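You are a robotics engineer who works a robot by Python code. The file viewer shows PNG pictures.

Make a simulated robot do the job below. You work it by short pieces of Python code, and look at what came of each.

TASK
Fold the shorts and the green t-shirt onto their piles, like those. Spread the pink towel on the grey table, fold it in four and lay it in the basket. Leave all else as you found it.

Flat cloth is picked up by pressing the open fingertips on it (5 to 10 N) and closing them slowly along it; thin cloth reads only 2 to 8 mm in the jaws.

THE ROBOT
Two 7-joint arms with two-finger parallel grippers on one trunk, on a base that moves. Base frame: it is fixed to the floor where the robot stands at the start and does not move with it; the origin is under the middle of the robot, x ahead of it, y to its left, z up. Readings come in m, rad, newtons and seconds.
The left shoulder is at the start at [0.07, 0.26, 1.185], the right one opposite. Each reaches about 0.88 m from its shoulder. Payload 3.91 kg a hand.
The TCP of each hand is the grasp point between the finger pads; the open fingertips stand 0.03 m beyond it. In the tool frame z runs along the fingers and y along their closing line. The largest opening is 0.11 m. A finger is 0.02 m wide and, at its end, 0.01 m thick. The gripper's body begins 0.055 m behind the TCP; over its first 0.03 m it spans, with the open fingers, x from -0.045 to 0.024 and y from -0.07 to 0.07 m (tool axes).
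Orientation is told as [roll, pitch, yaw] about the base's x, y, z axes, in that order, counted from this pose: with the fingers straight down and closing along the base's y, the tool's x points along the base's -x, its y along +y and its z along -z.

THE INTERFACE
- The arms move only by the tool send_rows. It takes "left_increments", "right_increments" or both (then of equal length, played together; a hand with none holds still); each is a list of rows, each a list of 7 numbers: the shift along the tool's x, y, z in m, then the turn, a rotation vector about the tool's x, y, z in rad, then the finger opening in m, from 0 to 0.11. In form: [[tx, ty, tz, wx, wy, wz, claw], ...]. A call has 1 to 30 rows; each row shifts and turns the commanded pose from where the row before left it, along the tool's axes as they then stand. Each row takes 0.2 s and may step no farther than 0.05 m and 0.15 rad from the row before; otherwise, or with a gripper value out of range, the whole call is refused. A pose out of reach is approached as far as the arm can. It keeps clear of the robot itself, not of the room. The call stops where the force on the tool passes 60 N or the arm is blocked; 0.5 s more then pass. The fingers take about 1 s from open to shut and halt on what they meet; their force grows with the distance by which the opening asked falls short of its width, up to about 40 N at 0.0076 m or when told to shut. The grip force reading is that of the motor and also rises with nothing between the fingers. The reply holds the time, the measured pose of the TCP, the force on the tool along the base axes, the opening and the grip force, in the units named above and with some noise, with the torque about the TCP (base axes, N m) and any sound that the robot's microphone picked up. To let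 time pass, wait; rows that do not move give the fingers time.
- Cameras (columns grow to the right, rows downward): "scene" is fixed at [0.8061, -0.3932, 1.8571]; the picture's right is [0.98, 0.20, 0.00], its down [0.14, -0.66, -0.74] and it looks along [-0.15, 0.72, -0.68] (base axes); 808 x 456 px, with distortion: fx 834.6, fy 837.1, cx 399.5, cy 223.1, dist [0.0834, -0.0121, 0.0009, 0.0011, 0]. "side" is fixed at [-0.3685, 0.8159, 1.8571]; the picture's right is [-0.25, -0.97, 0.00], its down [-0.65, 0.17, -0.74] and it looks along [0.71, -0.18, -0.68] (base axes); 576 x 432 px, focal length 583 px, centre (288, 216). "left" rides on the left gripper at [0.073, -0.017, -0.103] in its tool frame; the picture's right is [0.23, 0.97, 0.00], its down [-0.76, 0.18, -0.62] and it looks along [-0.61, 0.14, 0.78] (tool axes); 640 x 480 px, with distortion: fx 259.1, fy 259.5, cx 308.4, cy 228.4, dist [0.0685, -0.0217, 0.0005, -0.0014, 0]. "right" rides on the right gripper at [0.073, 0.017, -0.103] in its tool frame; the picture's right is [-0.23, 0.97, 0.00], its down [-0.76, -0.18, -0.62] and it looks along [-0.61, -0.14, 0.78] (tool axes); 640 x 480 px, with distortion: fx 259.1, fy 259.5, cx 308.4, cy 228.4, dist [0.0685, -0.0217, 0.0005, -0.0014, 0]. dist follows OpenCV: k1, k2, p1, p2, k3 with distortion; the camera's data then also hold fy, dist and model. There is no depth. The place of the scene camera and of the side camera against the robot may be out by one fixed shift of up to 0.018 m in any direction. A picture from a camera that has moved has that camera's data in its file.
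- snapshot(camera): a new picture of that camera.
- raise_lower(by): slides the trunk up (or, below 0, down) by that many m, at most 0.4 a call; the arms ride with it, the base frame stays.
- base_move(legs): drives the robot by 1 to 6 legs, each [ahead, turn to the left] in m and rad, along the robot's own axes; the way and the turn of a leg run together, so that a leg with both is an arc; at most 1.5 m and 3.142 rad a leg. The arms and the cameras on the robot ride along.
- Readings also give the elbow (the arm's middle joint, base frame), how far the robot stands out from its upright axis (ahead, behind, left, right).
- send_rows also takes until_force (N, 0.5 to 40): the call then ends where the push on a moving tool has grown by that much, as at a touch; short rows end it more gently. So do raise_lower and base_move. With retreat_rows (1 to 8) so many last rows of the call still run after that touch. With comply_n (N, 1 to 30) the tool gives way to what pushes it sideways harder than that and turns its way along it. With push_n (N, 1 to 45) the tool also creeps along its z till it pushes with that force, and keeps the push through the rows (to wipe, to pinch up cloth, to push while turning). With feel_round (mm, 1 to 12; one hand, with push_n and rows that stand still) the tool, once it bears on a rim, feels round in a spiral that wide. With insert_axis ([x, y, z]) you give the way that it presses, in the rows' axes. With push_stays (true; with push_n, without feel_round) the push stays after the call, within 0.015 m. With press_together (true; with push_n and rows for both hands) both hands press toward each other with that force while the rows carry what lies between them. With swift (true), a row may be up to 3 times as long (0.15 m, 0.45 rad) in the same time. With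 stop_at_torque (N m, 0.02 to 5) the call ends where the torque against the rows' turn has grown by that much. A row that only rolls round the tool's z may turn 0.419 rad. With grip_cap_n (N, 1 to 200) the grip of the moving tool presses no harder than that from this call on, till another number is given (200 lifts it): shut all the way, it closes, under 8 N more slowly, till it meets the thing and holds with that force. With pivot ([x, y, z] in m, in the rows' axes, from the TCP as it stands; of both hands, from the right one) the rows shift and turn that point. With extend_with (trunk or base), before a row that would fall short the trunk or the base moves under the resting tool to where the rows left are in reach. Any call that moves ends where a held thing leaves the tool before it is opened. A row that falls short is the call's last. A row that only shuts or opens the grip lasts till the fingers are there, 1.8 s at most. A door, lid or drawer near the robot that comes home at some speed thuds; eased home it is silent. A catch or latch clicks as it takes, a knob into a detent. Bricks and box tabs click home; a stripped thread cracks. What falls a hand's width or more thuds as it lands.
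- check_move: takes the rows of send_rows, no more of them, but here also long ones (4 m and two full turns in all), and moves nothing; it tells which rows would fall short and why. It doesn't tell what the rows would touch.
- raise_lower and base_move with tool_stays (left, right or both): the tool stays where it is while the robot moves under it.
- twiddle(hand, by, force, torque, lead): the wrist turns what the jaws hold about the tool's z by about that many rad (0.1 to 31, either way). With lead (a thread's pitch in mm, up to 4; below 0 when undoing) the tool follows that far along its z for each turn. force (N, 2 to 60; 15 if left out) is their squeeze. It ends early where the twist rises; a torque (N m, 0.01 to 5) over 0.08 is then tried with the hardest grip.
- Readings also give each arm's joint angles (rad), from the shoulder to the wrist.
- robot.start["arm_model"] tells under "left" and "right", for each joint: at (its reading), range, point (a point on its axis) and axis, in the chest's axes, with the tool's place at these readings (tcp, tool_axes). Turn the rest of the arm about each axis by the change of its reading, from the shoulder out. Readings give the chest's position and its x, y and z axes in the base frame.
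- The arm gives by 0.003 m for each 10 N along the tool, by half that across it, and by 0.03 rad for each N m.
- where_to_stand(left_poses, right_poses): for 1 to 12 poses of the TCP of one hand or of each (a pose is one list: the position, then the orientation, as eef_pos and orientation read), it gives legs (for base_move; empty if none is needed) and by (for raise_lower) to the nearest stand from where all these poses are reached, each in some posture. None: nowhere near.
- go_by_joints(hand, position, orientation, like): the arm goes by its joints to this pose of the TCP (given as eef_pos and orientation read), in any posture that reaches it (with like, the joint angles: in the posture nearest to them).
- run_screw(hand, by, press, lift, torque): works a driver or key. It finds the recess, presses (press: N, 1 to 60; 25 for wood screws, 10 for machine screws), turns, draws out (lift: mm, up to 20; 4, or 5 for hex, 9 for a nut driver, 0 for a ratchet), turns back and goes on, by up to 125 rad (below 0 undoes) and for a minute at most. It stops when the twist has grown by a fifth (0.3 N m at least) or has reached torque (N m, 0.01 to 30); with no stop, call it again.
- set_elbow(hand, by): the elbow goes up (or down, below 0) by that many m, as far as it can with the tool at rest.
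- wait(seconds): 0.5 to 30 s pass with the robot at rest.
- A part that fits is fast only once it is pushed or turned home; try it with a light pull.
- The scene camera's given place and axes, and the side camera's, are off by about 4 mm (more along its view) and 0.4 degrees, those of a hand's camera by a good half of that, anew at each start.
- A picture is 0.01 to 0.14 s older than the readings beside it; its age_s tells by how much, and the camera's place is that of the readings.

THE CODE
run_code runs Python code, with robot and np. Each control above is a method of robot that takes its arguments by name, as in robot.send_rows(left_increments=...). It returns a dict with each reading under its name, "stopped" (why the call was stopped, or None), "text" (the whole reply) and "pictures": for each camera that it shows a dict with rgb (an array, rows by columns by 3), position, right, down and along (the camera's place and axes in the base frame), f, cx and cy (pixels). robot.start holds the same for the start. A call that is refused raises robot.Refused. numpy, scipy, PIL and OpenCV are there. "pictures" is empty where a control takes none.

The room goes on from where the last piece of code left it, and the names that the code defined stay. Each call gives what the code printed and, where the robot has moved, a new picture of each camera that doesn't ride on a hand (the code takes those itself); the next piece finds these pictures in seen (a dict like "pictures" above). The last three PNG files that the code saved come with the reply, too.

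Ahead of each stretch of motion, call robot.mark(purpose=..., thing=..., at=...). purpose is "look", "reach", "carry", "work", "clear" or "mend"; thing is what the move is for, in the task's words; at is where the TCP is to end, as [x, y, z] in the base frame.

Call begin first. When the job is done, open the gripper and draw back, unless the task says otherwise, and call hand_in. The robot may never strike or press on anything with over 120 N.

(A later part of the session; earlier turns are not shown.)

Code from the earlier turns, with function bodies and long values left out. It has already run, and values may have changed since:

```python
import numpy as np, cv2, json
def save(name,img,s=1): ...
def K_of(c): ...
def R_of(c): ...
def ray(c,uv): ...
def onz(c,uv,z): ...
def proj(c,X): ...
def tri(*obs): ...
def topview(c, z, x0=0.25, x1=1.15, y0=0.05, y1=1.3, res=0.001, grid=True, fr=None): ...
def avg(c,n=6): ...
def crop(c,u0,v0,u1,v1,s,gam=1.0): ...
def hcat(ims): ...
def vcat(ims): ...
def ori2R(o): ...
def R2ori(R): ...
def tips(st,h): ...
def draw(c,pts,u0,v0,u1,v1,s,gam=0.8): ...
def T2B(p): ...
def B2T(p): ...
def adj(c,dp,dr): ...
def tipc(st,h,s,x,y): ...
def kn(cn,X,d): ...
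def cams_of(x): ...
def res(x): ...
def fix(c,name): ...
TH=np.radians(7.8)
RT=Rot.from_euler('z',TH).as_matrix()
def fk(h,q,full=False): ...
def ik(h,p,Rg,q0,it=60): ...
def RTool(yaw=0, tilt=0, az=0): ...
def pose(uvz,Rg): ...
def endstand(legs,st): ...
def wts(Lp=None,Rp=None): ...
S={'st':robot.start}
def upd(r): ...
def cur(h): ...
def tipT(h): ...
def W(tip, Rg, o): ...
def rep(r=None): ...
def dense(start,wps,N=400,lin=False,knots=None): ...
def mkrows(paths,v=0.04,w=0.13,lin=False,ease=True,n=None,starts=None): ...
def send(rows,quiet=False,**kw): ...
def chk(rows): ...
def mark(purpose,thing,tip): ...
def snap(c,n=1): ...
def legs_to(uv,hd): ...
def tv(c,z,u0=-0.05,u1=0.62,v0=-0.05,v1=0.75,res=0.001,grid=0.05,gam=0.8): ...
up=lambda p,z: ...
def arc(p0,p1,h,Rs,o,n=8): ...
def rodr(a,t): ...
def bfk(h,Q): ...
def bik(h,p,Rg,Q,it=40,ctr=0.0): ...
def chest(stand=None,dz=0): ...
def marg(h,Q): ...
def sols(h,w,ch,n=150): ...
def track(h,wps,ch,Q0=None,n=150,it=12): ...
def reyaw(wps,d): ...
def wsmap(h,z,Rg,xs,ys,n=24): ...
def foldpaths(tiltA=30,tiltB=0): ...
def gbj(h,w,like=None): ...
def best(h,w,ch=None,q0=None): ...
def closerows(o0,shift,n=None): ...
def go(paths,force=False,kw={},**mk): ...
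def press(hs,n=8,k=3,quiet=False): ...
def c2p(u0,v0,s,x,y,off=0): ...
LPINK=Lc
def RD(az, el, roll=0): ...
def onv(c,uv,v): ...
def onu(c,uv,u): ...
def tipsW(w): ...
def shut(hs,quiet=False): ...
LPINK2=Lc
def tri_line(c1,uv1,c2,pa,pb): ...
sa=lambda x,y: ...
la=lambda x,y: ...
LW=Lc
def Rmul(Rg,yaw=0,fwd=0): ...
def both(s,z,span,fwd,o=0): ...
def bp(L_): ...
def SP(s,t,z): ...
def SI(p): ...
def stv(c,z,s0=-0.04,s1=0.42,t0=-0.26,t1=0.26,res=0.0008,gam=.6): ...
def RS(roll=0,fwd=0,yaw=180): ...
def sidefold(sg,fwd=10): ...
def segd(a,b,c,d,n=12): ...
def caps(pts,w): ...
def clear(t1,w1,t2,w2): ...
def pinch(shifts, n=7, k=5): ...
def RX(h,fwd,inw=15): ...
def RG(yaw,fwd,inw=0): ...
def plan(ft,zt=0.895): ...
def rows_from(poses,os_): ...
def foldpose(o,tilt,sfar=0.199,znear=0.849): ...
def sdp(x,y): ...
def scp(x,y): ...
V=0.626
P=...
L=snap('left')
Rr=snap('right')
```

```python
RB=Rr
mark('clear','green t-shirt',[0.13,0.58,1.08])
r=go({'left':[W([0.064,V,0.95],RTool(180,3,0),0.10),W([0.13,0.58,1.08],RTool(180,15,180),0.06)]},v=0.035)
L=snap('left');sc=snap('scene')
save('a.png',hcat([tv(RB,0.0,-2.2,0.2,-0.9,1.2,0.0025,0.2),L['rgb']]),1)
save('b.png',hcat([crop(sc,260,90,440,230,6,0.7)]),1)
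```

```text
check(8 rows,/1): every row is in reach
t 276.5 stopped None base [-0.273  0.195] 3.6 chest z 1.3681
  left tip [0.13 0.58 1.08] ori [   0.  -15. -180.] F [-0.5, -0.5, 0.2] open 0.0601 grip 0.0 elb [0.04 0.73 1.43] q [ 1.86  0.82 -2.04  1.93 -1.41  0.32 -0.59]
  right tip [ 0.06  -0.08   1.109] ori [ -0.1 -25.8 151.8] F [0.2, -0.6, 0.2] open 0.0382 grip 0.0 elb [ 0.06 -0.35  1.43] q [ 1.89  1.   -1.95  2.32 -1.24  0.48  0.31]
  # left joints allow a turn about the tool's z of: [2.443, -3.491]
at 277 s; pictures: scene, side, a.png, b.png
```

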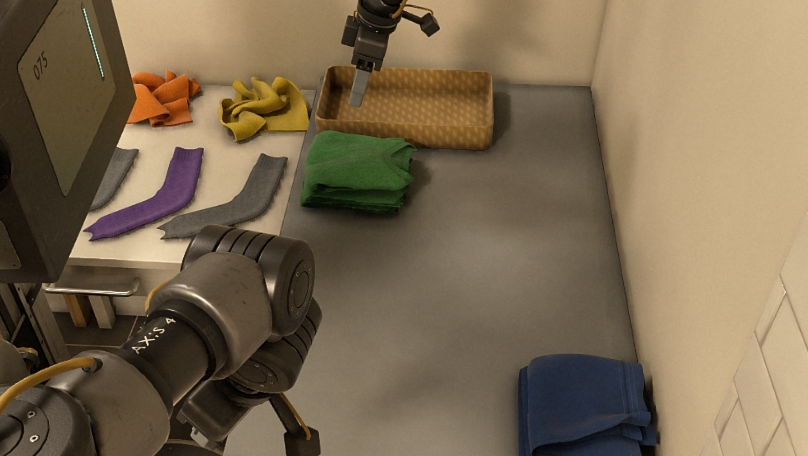

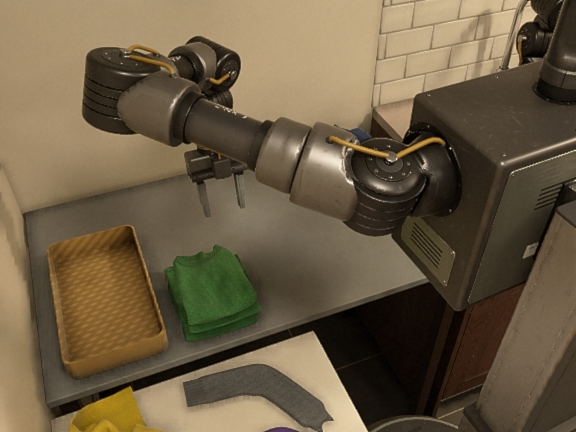

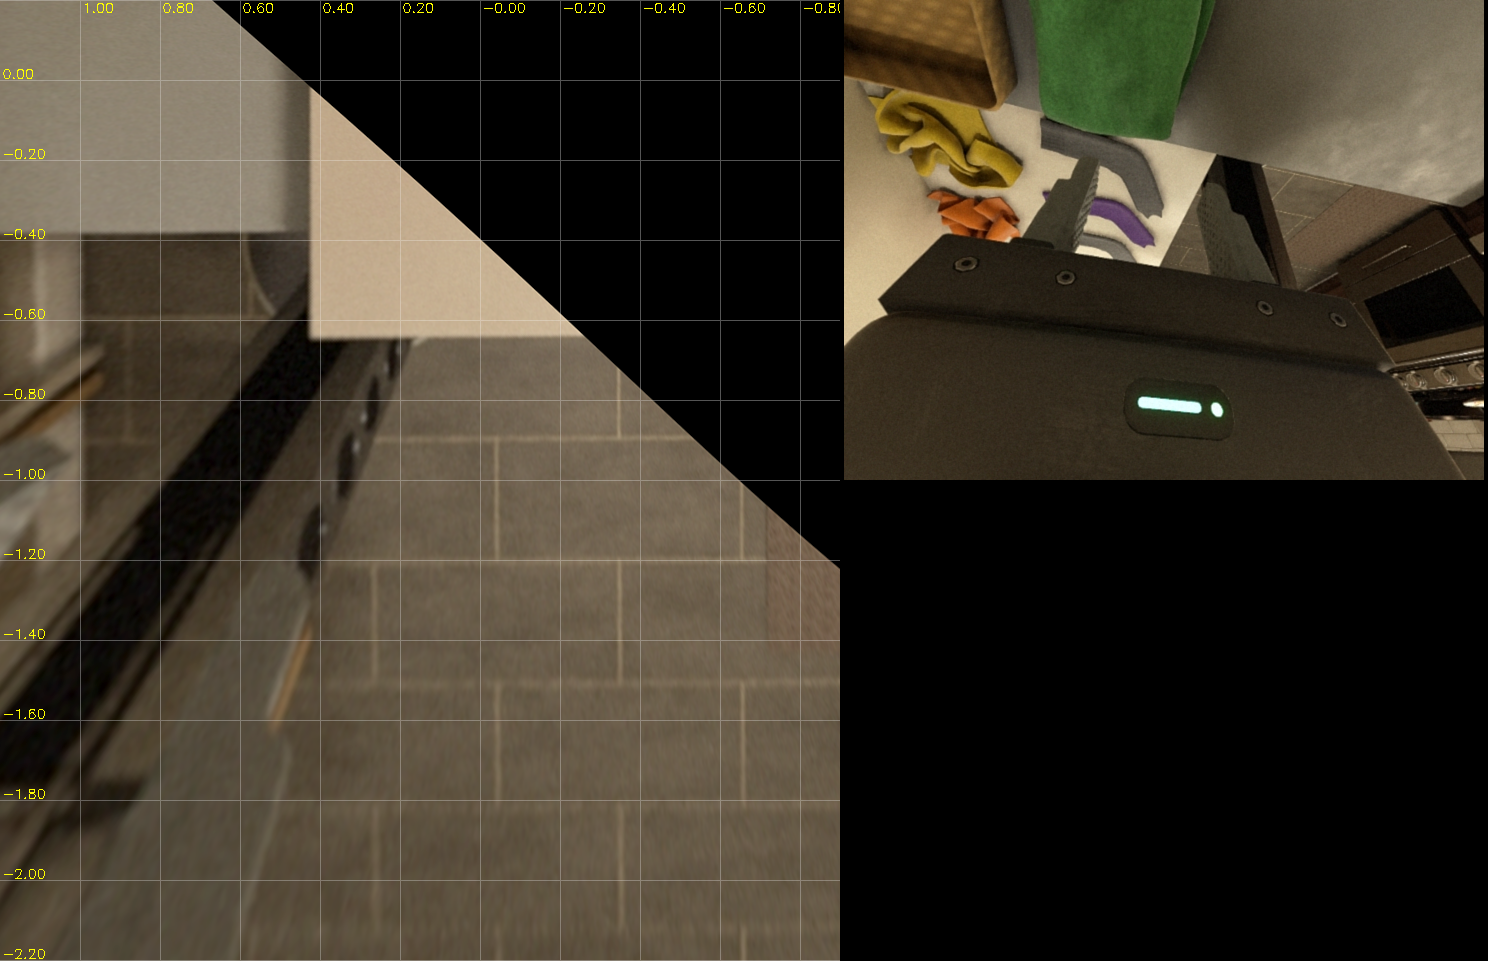

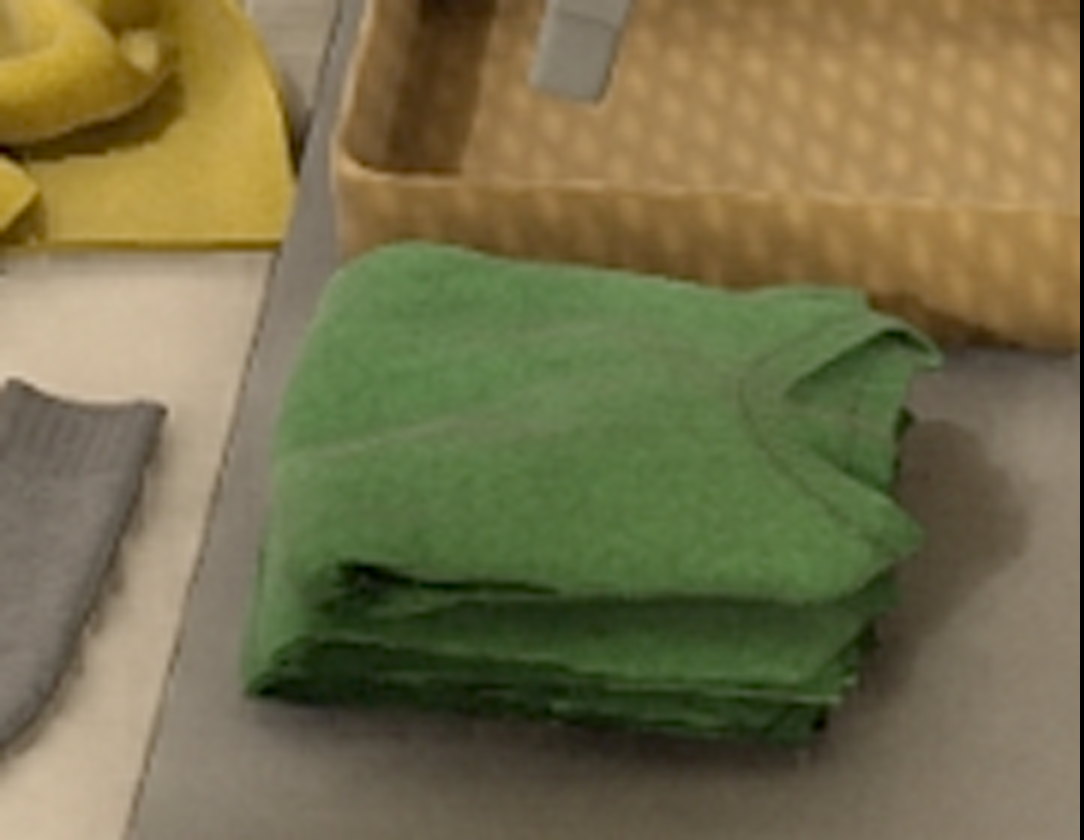

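```python
from scipy.optimize import minimize
def simlegs(st,legs,n=20):
    x,y,a=st[0],st[1],np.radians(st[2]);out=[(x,y,np.degrees(a))]
    for d,t in legs:
        for i in range(n):
            x+=d/n*np.cos(a+t/n/2);y+=d/n*np.sin(a+t/n/2);a+=t/n;out.append((x,y,np.degrees(a)))
    return np.array(out)
def standnow():
    x,y,a=S['st']['robot x, y, heading'];p=B2T([x,y,0]);return (p[0],p[1],np.degrees(a-TH))
LEGS=np.array([(-0.062,0.463),(-0.66,0.46),(-0.74,0.46),(-1.36,0.44),(0.017,0.047)])
def minleg(tr): return np.min(np.linalg.norm(tr[:,None,:2]-LEGS[None],axis=2),axis=0)
print(standnow(),S['st']['stands out'])
for px in [((1735-966)/1.5,252/1.5),((1620-966)/1.5,300/1.5),((1515-966)/1.5,256/1.5),((1330-966)/1.5,242/1.5),((1343-966)/1.5,246/1.5)]: print(B2T(onz(RB,px,0.0)))
goal=np.array([-1.04,0.24,72])
def cost(x):
    tr=simlegs(standnow(),x.reshape(-1,2));e=tr[-1]-goal
    return 400*(e[0]**2+e[1]**2)+0.01*e[2]**2+np.abs(x[::2]).sum()+0.15*np.abs(x[1::2]).sum()+800*np.sum(np.maximum(0,np.array([0.33,0.37,0.37,0.37,0.32])-minleg(tr))**2)
o=minimize(cost,[-0.1,0.2,-0.8,0.1,0.25,0.9],method='Nelder-Mead',options=dict(maxiter=6000,xatol=1e-4,fatol=1e-5))
lg=o.x.reshape(-1,2);tr=simlegs(standnow(),lg);print(lg,tr[::10],minleg(tr))
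```

```text
(np.float64(-0.27343606378472557), np.float64(0.19521569870764874), np.float64(3.601860123103383)) [0.56, 0.28, 0.6, 0.64]
[-2.25  -0.406  0.   ]
[-2.279  0.176  0.   ]
[-1.385  0.423  0.   ]
[-0.674  0.961  0.   ]
[-0.73   0.942  0.   ]
[[-0.     0.221]
 [-1.208  0.027]
 [ 0.577  0.958]] [[-0.273  0.195  3.602]
 [-0.273  0.195  9.927]
 [-0.273  0.195 16.251]
 [-0.852  0.022 17.036]
 [-1.429 -0.159 17.821]
 [-1.185 -0.009 45.271]
 [-1.038  0.236 72.72 ]] [0.341 0.363 0.373 0.382 0.326]
at 277 s; pictures: none, as the robot has not moved
```

```python
lg=[[0.0,0.2],[-0.88,0.0],[0.0,0.80],[0.235,0.0]]
tr=simlegs(standnow(),lg);print(tr[-1],minleg(tr))
mark('reach','pink towel',[-1.08,0.9,0.86])
r=upd(robot.base_move(legs=lg));rep(r)
L=snap('left');Rr=snap('right')
save('a.png',hcat([L['rgb'],Rr['rgb']]),1.5)
```

```text
[-1.009  0.172 60.898] [0.341 0.356 0.377 0.442 0.326]
t 286.1 stopped None base [-1.014  0.17 ] 61.0 chest z 1.3681
  left tip [-1.121  0.71   1.08 ] ori [   0.   -15.  -122.8] F [0.4, -0.6, 0.0] open 0.0601 grip 0.0 elb [-1.3   0.72  1.43] q [ 1.86  0.82 -2.03  1.92 -1.42  0.32 -0.59]
  right tip [-0.604  0.294  1.11 ] ori [   0.   -25.8 -150.9] F [0.1, -0.1, 0.2] open 0.0382 grip 0.1 elb [-0.38  0.15  1.43] q [ 1.88  1.   -1.95  2.31 -1.25  0.48  0.3 ]
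at 286 s; pictures: scene, side, a.png
```

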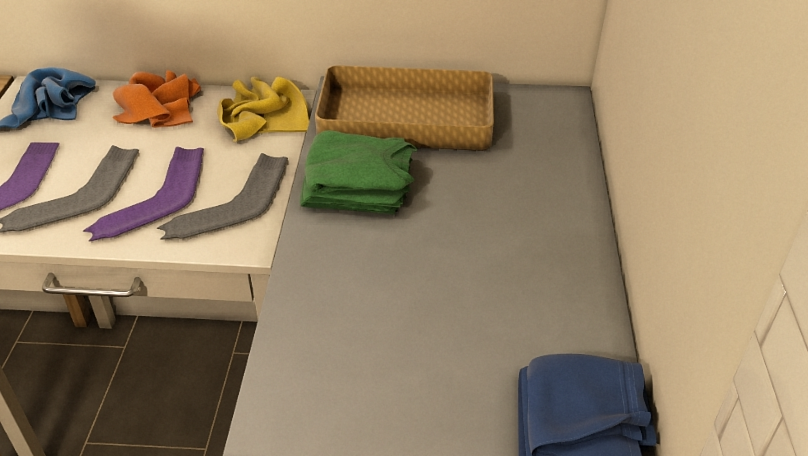

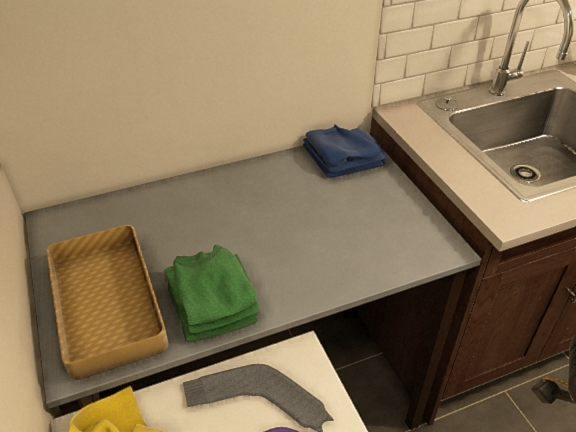

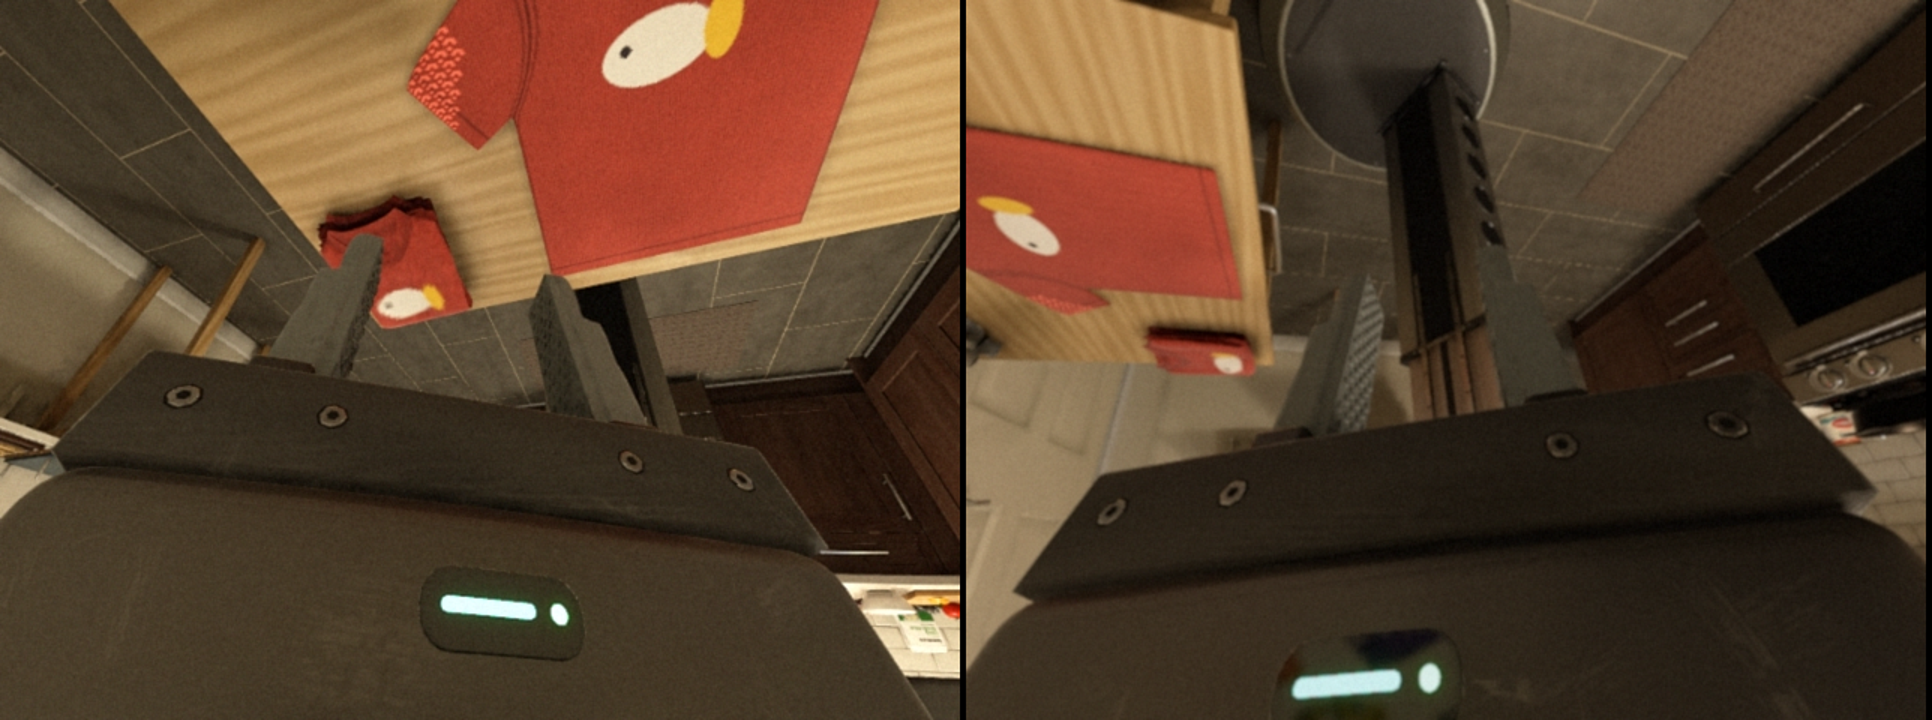

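```python
SCF=snap('scene');SDF=snap('side');LW2=L;RW2=Rr
r=go({'left':[W([-1.10,0.80,1.04],RTool(250,10,75),0.05),W([-1.085,0.875,0.99],RTool(260,30,80),0.045)]},v=0.035)
L=snap('left')
save('a.png',L['rgb'],2)
save('b.png',tv(L,0.81,-1.35,-0.8,0.7,1.05,0.0005,0.05),1)
```

```text
check(8 rows,/1): every row is in reach
t 288.2 stopped None base [-1.014  0.17 ] 61.0 chest z 1.3677
  left tip [-1.085  0.877  0.99 ] ori [  0.2  30.  -99.7] F [0.5, -0.4, -0.1] open 0.046 grip 0.1 elb [-1.32  0.72  1.37] q [ 1.64  0.87 -2.13  1.81 -0.87 -0.56 -0.39]
  right tip [-0.603  0.295  1.11 ] ori [   0.   -25.8 -150.9] F [-0.1, 0.4, -0.2] open 0.0382 grip 0.0 elb [-0.38  0.15  1.43] q [ 1.88  1.   -1.95  2.32 -1.25  0.48  0.31]
  # left joints allow a turn about the tool's z of: [2.618, -3.491]
at 288 s; pictures: scene, side, a.png, b.png
```

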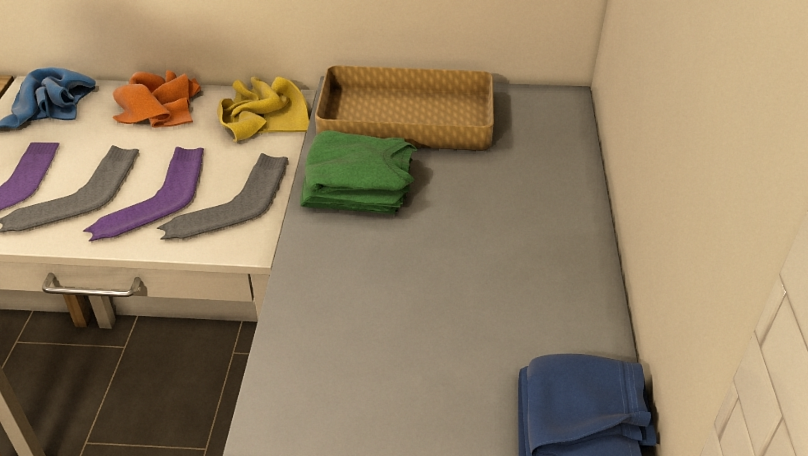

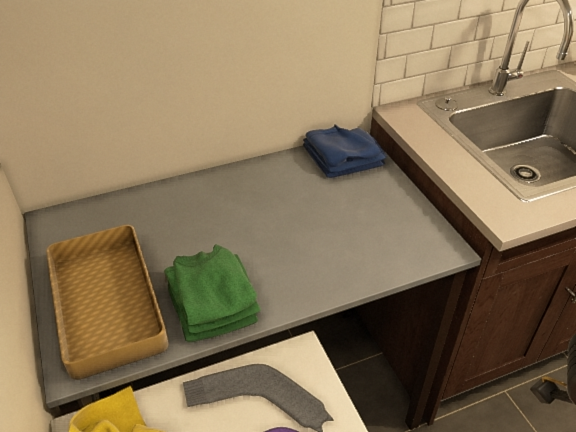

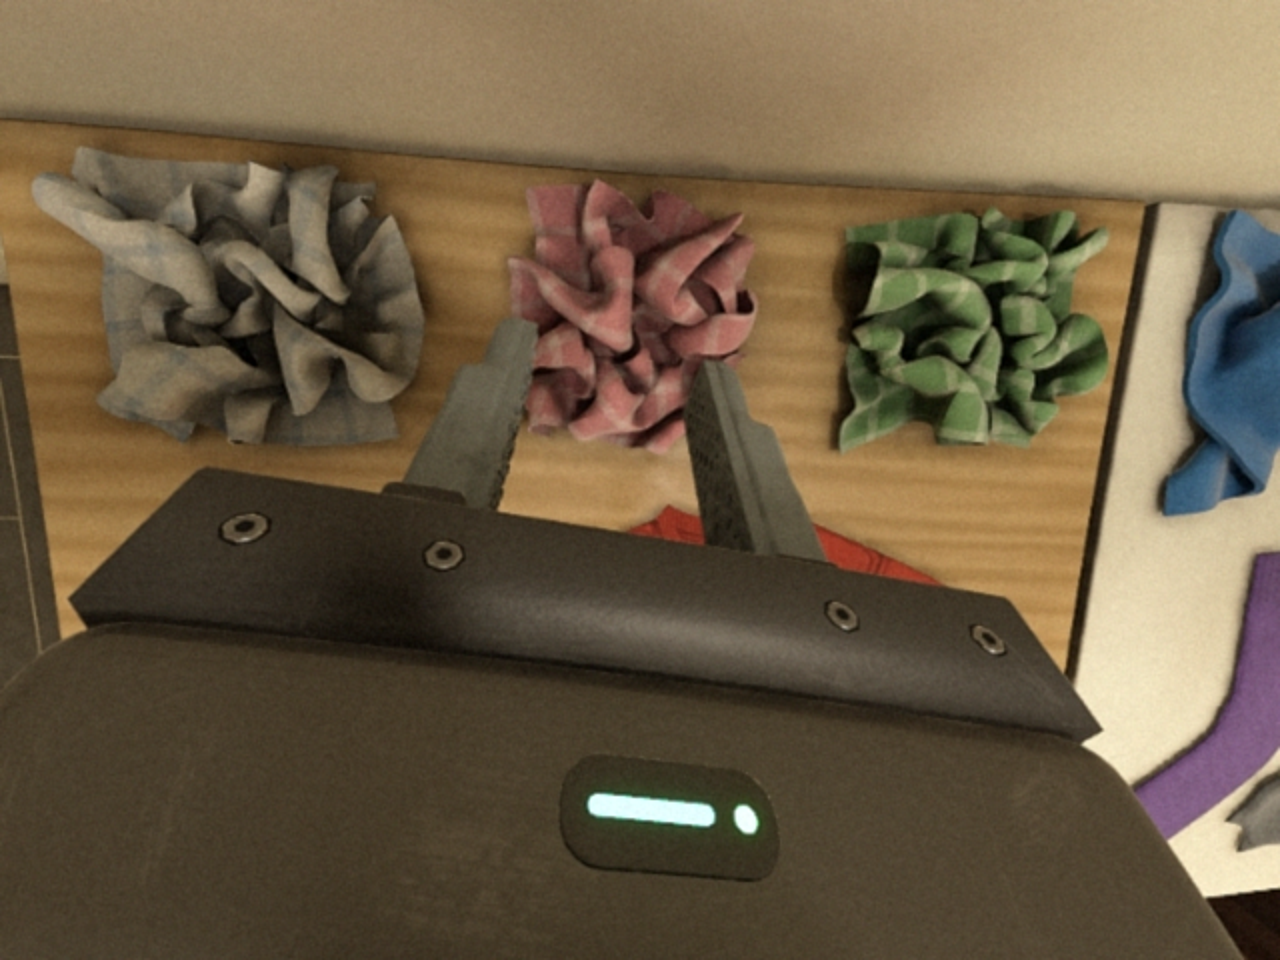

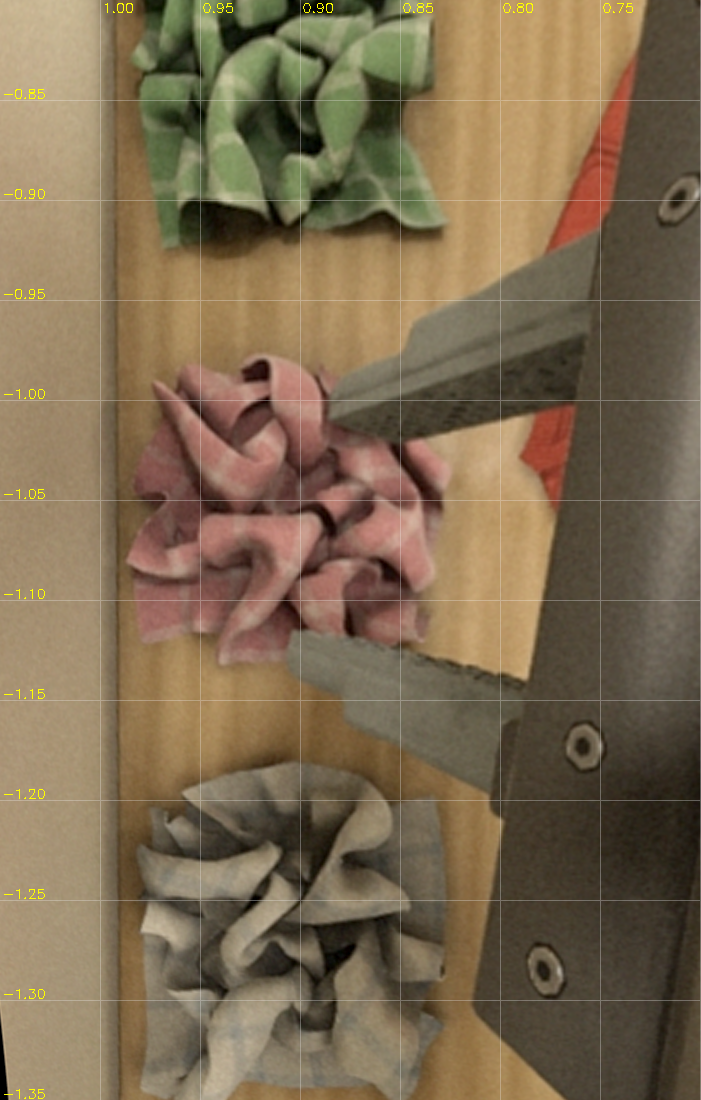

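```python
LP1=L
ims=[snap('left')['rgb'].astype(np.float32) for i in range(4)]
LP1=dict(L);LP1['rgb']=np.mean(ims+[L['rgb']],axis=0).astype(np.uint8)
save('a.png',crop(LP1,240,80,395,235,7,0.7),1)
# table height from the two left-camera views of the red shirt / table edge
save('b.png',hcat([tv(LW2,0.79,-1.45,-0.65,0.35,1.05,0.0012,0.05),tv(RW2,0.79,-1.45,-0.65,0.35,1.05,0.0012,0.05),tv(LP1,0.79,-1.45,-0.65,0.35,1.05,0.0012,0.05)]),1)
```

```text
at 288 s; pictures: a.png, b.png
```

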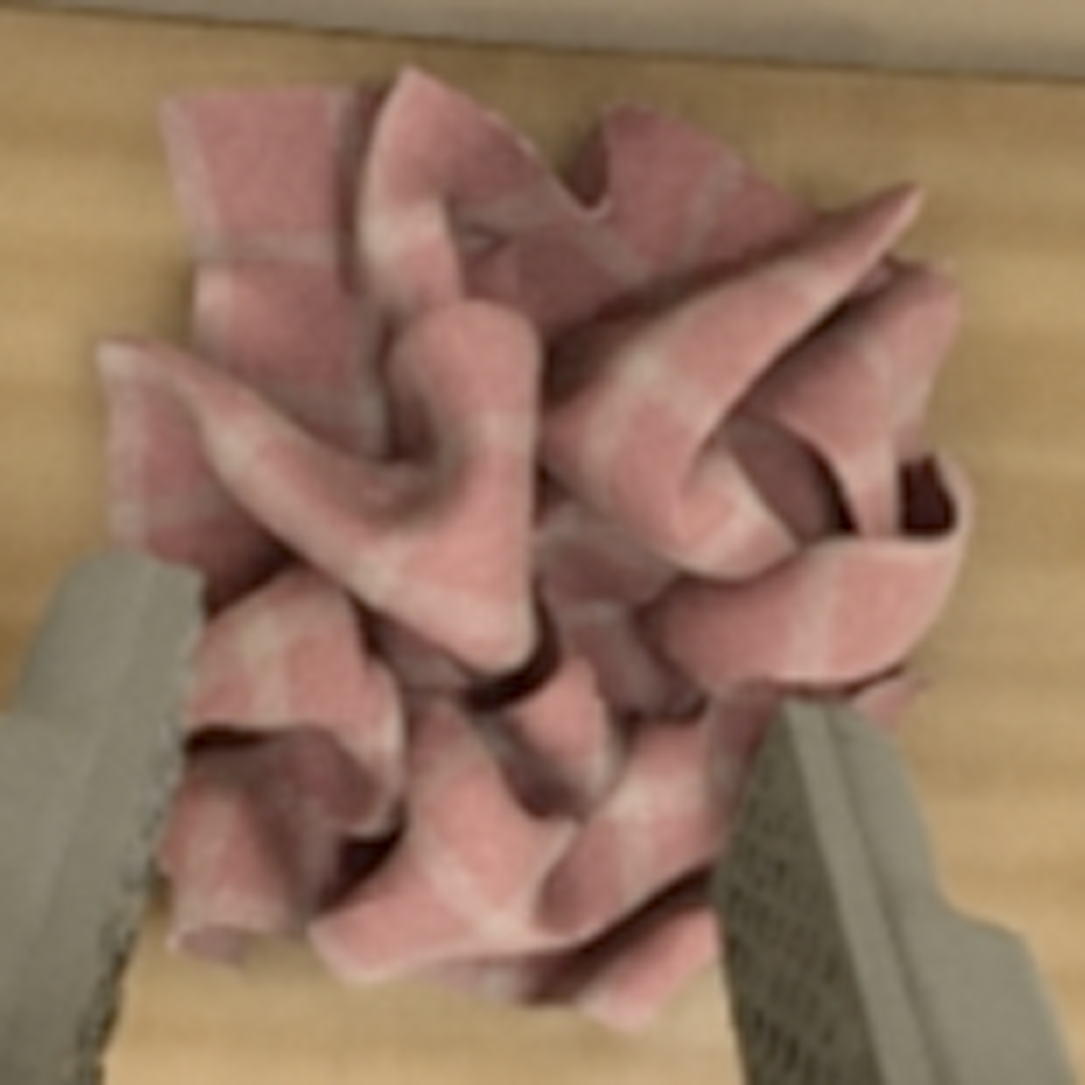

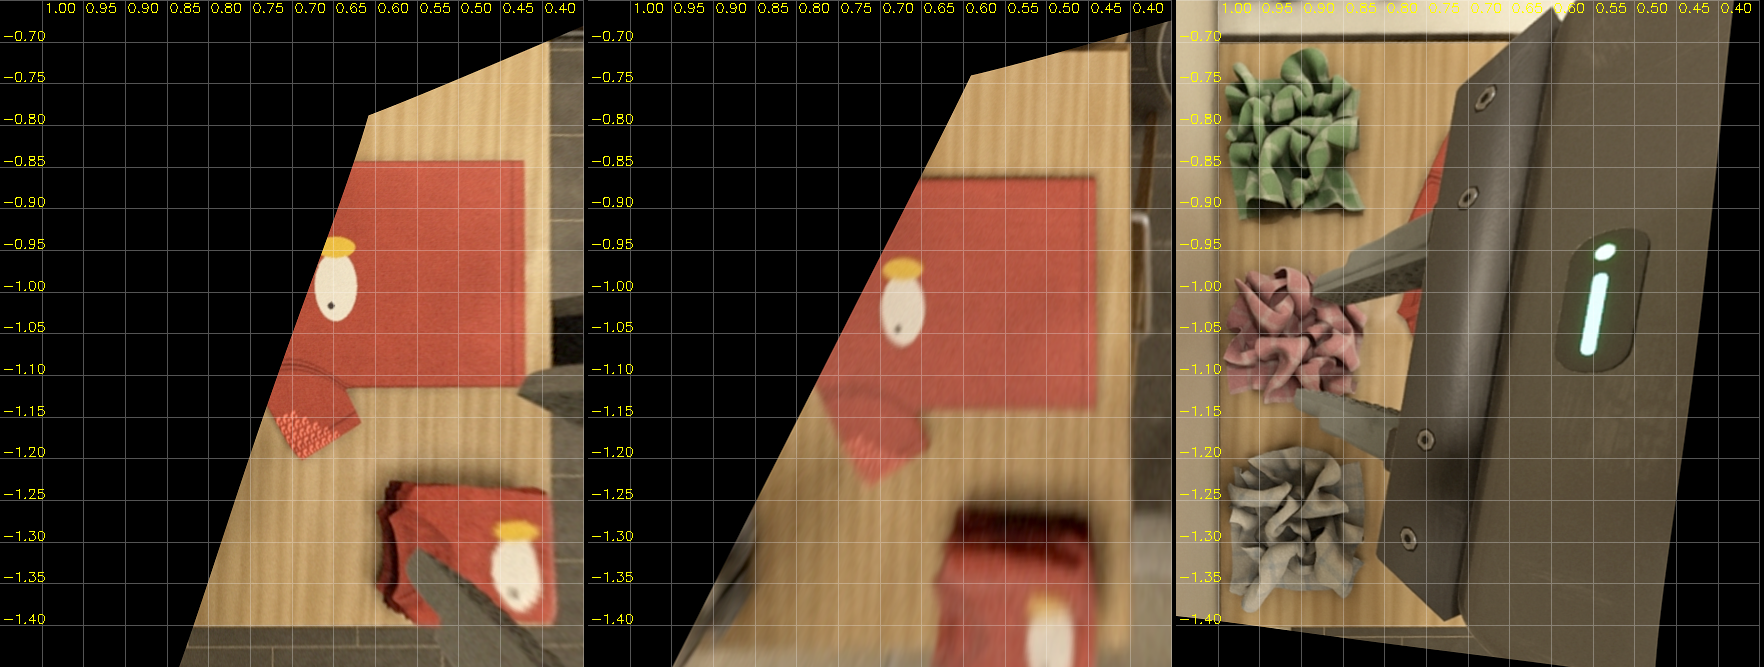

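```python
def tvp(x,y,z,u1,v1,res): return T2B([u1-y*res,v1-x*res,z])
pts=[((331,306),(898-588,329)),((525,386),(1096-588,408)),((524,161),(1095-588,178)),((301,459),(871-588,484))]
for a,b in pts:
    pa=proj(LW2,tvp(*a,0.79,-0.65,1.05,0.0012));pb=proj(RW2,tvp(*b,0.79,-0.65,1.05,0.0012))
    X,e=tri((LW2,np.ravel(pa)),(RW2,np.ravel(pb)));print(B2T(X),e)
ZW=0.806
for nm,p in [('corner',(163,100)),('edge r',(355,90)),('edge n',(196,262)),('wall',(300,28)),('wall2',(900,68)),('nearleft',(200,960))]:
    print(nm,B2T(onz(LP1,c2p(240,80,7,*p),ZW)))
```

```text
[-1.02   0.661  0.809] [0.0012, 0.0012]
[-1.112  0.436  0.807] [0.0002, 0.0002]
[-0.851  0.437  0.805] [0.0015, 0.0015]
[-1.196  0.694  0.809] [0.0008, 0.0008]
corner [-1.121  0.98   0.806]
edge r [-1.089  0.984  0.806]
edge n [-1.116  0.956  0.806]
wall [-1.099  0.993  0.806]
wall2 [-0.995  0.994  0.806]
nearleft [-1.115  0.836  0.806]
at 288 s; pictures: none, as the robot has not moved
```

```python
def RC(t=35,roll=0): # fingers lean toward the wall; roll>0 lowers the finger on the -u side
    return Rmul(RTool(275,t,95),0,roll)
Rg=RC(35,2);print(RT.T@Rg)
w=W([-1.113,0.966,0.812],Rg,0.026)
for nm,l in [('cam',[0.095,-0.017,-0.103]),('cam2',[0.095,-0.017,-0.08]),('body',[0.024,0.07,-0.055]),('body2',[0.024,-0.07,-0.055]),('bodylow',[-0.045,0.07,-0.055]),('tipfar',[0.01,0,0.03]),('tipnear',[-0.01,0,0.03])]: print(nm,B2T(w[0]+Rg@np.array(l)))
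qL=np.array(S['st']['left_joint angles'])
for dz in (0,-0.05,-0.1,-0.15):
    t=track('left',[W([-1.1,0.93,0.9],Rg,0),w,w],chest(None,dz),qL);print(dz,t[0],t[1][-1])
```

```text
[[-0.091  0.996 -0.021]
 [ 0.816  0.087  0.571]
 [ 0.571  0.035 -0.82 ]]
cam [-1.136  0.966  0.975]
cam2 [-1.136  0.979  0.956]
body [-1.044  0.943  0.898]
body2 [-1.183  0.931  0.893]
bodylow [-1.037  0.887  0.858]
tipfar [-1.114  0.974  0.818]
tipnear [-1.112  0.958  0.806]
0 0.45016719196384525 [ 1.181  0.635 -2.095  1.045 -0.449 -0.463 -0.503]
-0.05 0.4544101240960994 [ 1.295  0.71  -2.091  1.217 -0.552 -0.516 -0.466]
-0.1 0.4626957694786822 [ 1.405  0.768 -2.084  1.348 -0.664 -0.539 -0.421]
-0.15 0.4137166718944718 [ 1.516  0.81  -2.078  1.45  -0.781 -0.538 -0.372]
at 288 s; pictures: none, as the robot has not moved
```

```python
mark('reach','pink towel',[-1.113,0.968,0.812])
Rg=RC(31,2)
r=go({'left':[W([-1.108,0.925,0.905],RC(31,1),0.03),W([-1.116,0.956,0.852],Rg,0.026)]},v=0.03)
L=snap('left');LP2=L
save('a.png',L['rgb'],2)
save('b.png',hcat([tv(L,0.807,-1.17,-0.97,0.85,1.02,0.00025,0.02,0.7),tv(LP1,0.807,-1.17,-0.97,0.85,1.02,0.00025,0.02,0.7)]),1)
```

```text
check(7 rows,/1): every row is in reach
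t 290.0 stopped None base [-1.014  0.17 ] 61.0 chest z 1.3686
  left tip [-1.116  0.956  0.851] ori [  2.1  30.6 -84. ] F [0.5, -0.3, 0.1] open 0.0269 grip 0.1 elb [-1.26  0.72  1.27] q [ 1.31  0.69 -2.15  1.2  -0.57 -0.42 -0.43]
  right tip [-0.603  0.295  1.11 ] ori [   0.   -25.8 -150.9] F [0.3, 0.5, 0.1] open 0.0382 grip 0.1 elb [-0.38  0.15  1.43] q [ 1.88  1.   -1.95  2.31 -1.25  0.48  0.3 ]
  # left joints allow a turn about the tool's z of: [2.793, -6.283]
at 290 s; pictures: scene, side, a.png, b.png
```

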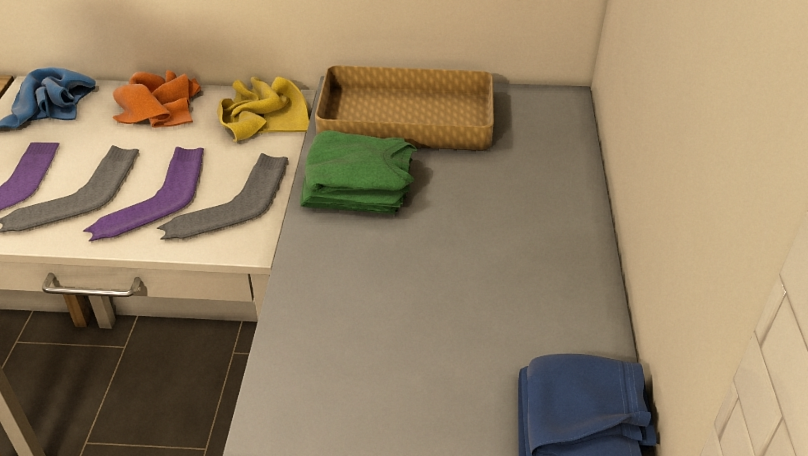

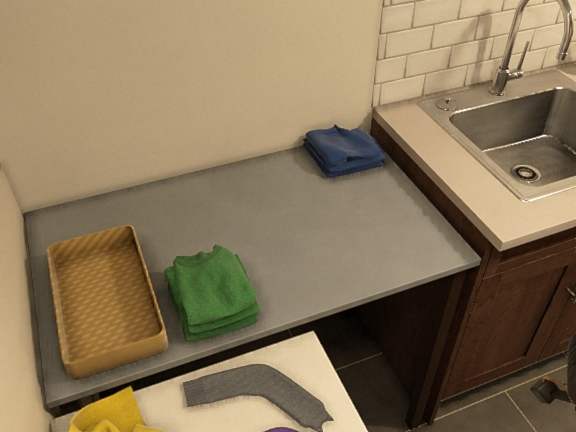

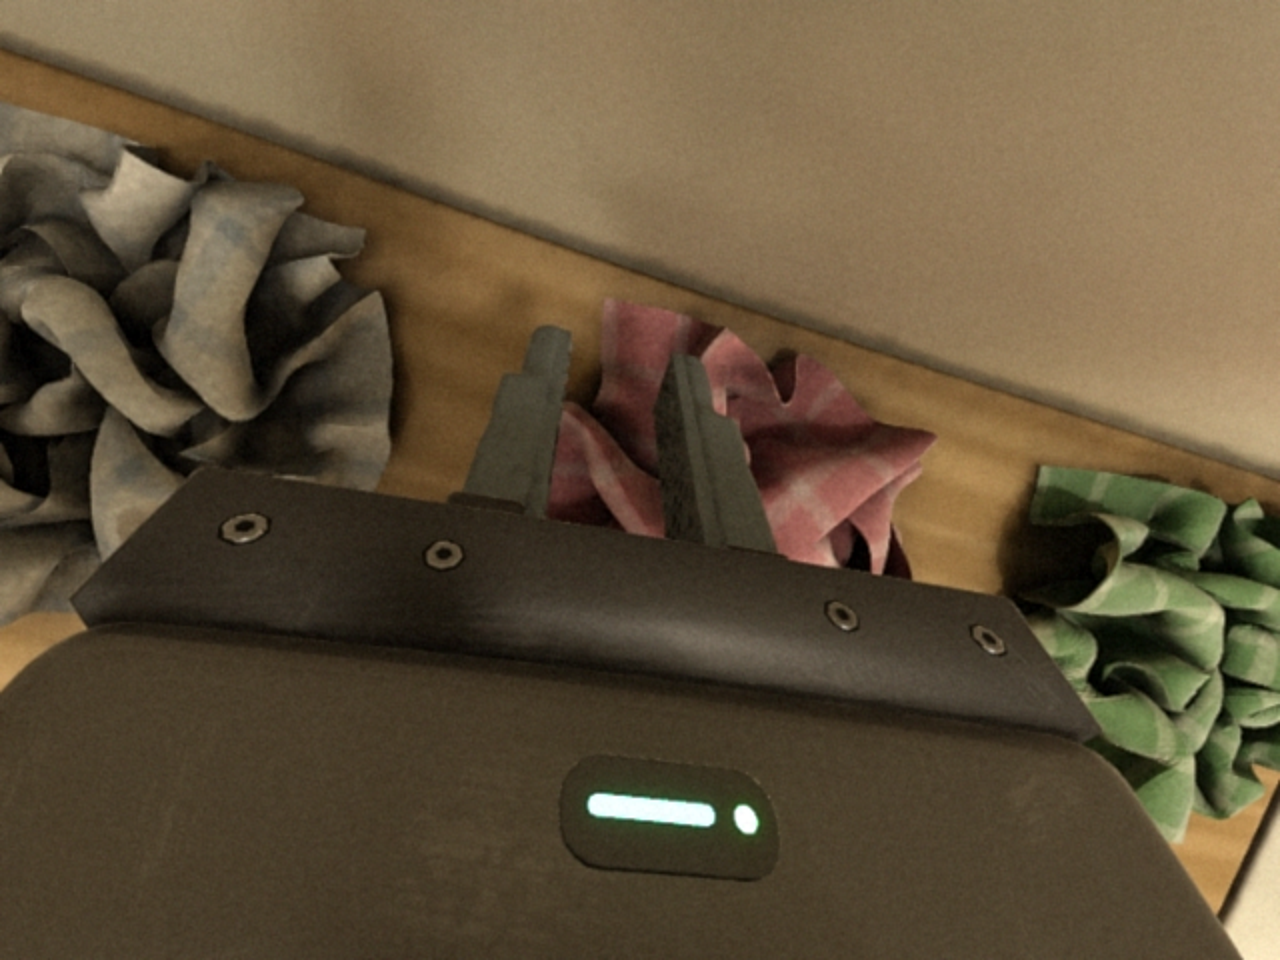

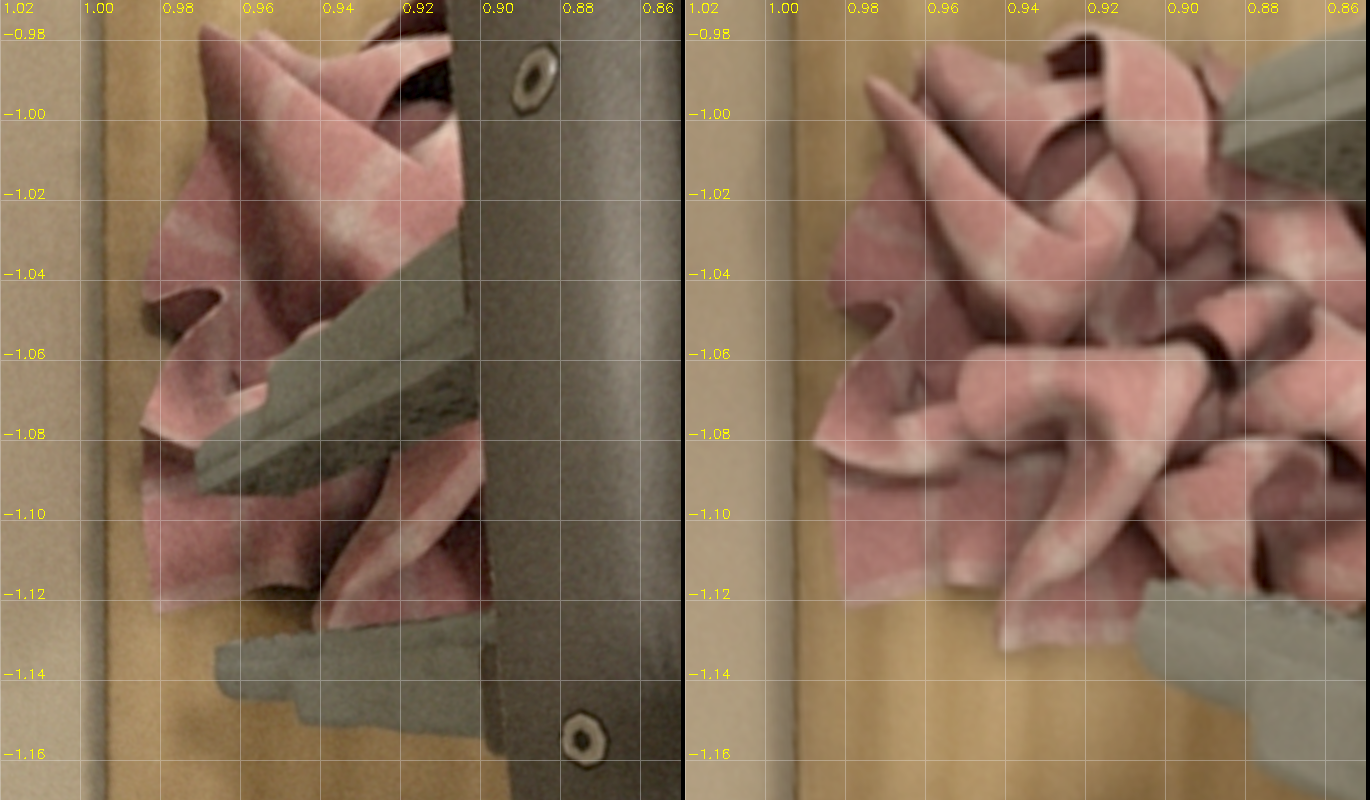

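```python
r=go({'left':[W([-1.111,0.968,0.832],Rg,0.024),W([-1.1105,0.969,0.817],Rg,0.024)]},v=0.015)
r=press(['left'],6,2)
print(r['left_ft_torque'])
L=snap('left')
save('a.png',crop(L,220,110,420,270,5,0.7),1)
```

```text
check(4 rows,/1): every row is in reach
t 291.2 stopped None base [-1.014  0.17 ] 61.0 chest z 1.3686
  left tip [-1.11   0.969  0.817] ori [  2.1  31.1 -84. ] F [0.6, -0.1, 0.1] open 0.0242 grip 0.1 elb [-1.23  0.71  1.24] q [ 1.23  0.61 -2.14  1.   -0.5  -0.35 -0.46]
  right tip [-0.603  0.295  1.11 ] ori [   0.   -25.8 -150.9] F [0.1, 0.4, -0.1] open 0.0382 grip 0.1 elb [-0.38  0.15  1.43] q [ 1.88  1.   -1.95  2.31 -1.25  0.48  0.3 ]
  # left joints allow a turn about the tool's z of: [2.793, -6.283]
t 292.6 stopped None base [-1.014  0.17 ] 61.0 chest z 1.3686
  left tip [-1.111  0.975  0.807] ori [  2.1  31.1 -84. ] F [0.5, -0.4, 0.1] open 0.0242 grip 0.0 elb [-1.22  0.71  1.23] q [ 1.19  0.58 -2.14  0.92 -0.48 -0.31 -0.48]
  right tip [-0.603  0.295  1.11 ] ori [   0.   -25.8 -150.9] F [0.2, 0.4, 0.2] open 0.0382 grip 0.0 elb [-0.38  0.15  1.43] q [ 1.88  1.   -1.95  2.31 -1.25  0.48  0.3 ]
  # left joints allow a turn about the tool's z of: [2.793, -6.283]
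[0.05, 0.04, 0.03]
at 293 s; pictures: scene, side, a.png
```

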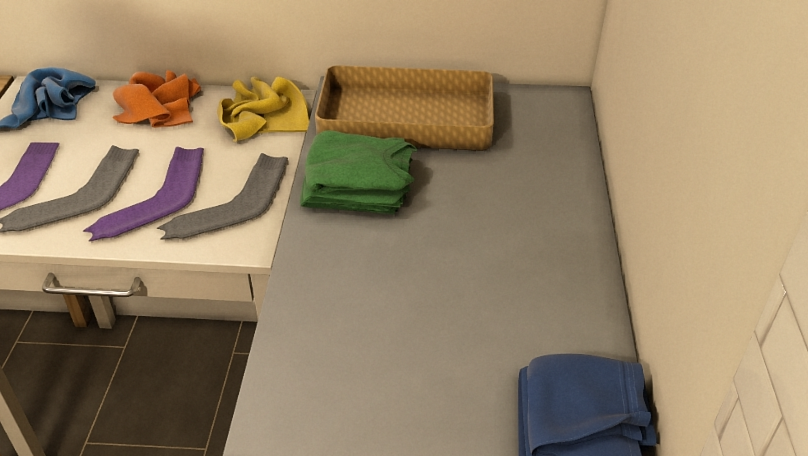

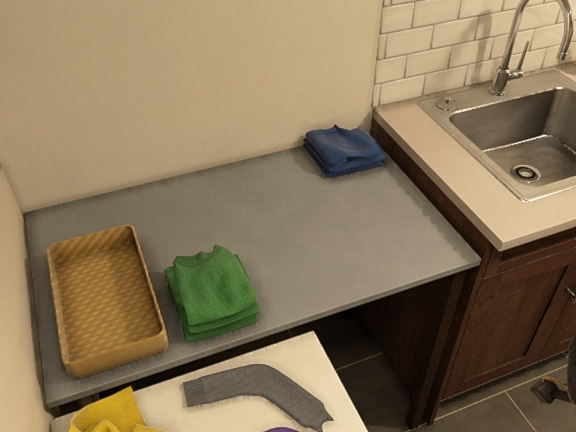

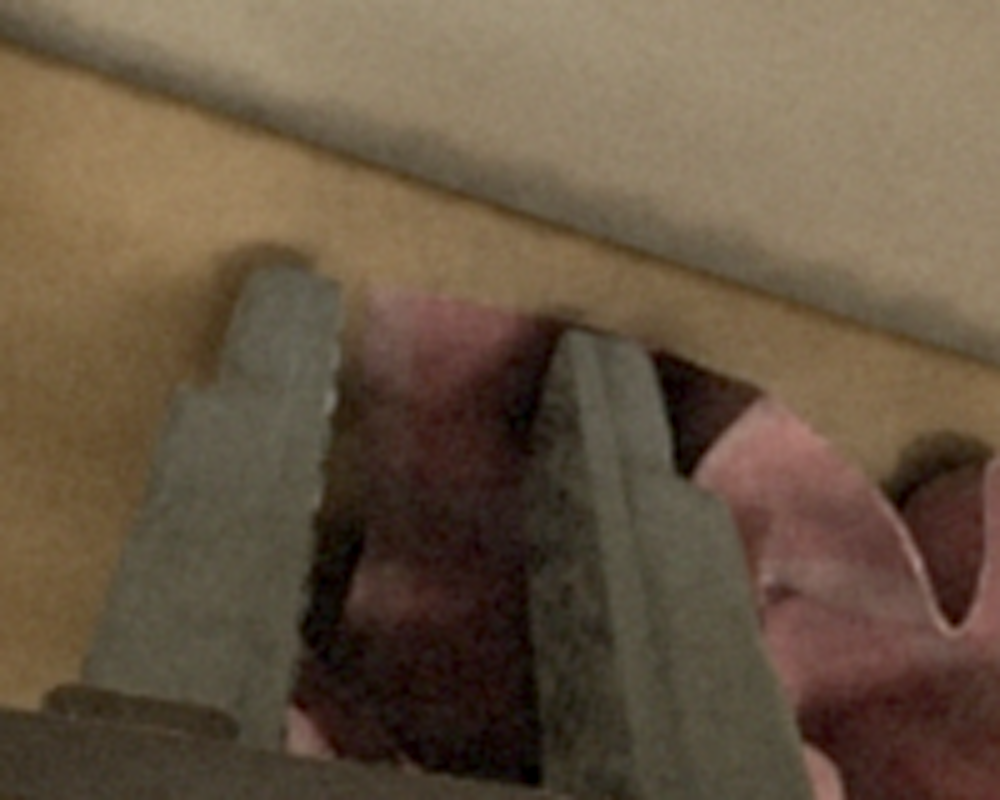

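```python
p,Rc_,o=cur('left')
d1=Rc_.T@(RT@np.array([0.0005,-0.003,-0.0015]));d2=Rc_.T@np.array([0,0,-0.0015])
r=send({'left':[list(map(float,d1))+[0,0,0,0.024]]+[list(map(float,d2))+[0,0,0,0.024]]*8},until_force=3)
print(r['left_ft_torque'])
L=snap('left')
save('a.png',crop(L,220,110,420,270,5,0.7),1)
```

```text
t 293.8 stopped stopped in row 4 (left hand): the force on the tool changed by as much as was asked; the commanded pose now lies on the row's line, as far along as the tool got base [-1.014  0.17 ] 61.0 chest z 1.3685
  left tip [-1.11   0.972  0.806] ori [  2.1  31.1 -84. ] F [0.3, -0.3, 0.2] open 0.0242 grip 0.0 elb [-1.22  0.71  1.23] q [ 1.19  0.58 -2.14  0.94 -0.48 -0.32 -0.48]
  right tip [-0.603  0.295  1.11 ] ori [   0.   -25.8 -150.9] F [0.3, 0.2, 0.2] open 0.0382 grip 0.1 elb [-0.38  0.15  1.43] q [ 1.88  1.   -1.95  2.31 -1.25  0.48  0.3 ]
  # left joints allow a turn about the tool's z of: [2.793, -6.283]
  # stopped in row 4 (left hand): the force on the tool changed by as much as was asked; the commanded pose now lies on the row's line, as far along as the tool got
[0.07, 0.03, 0.02]
at 294 s; pictures: scene, side, a.png
```

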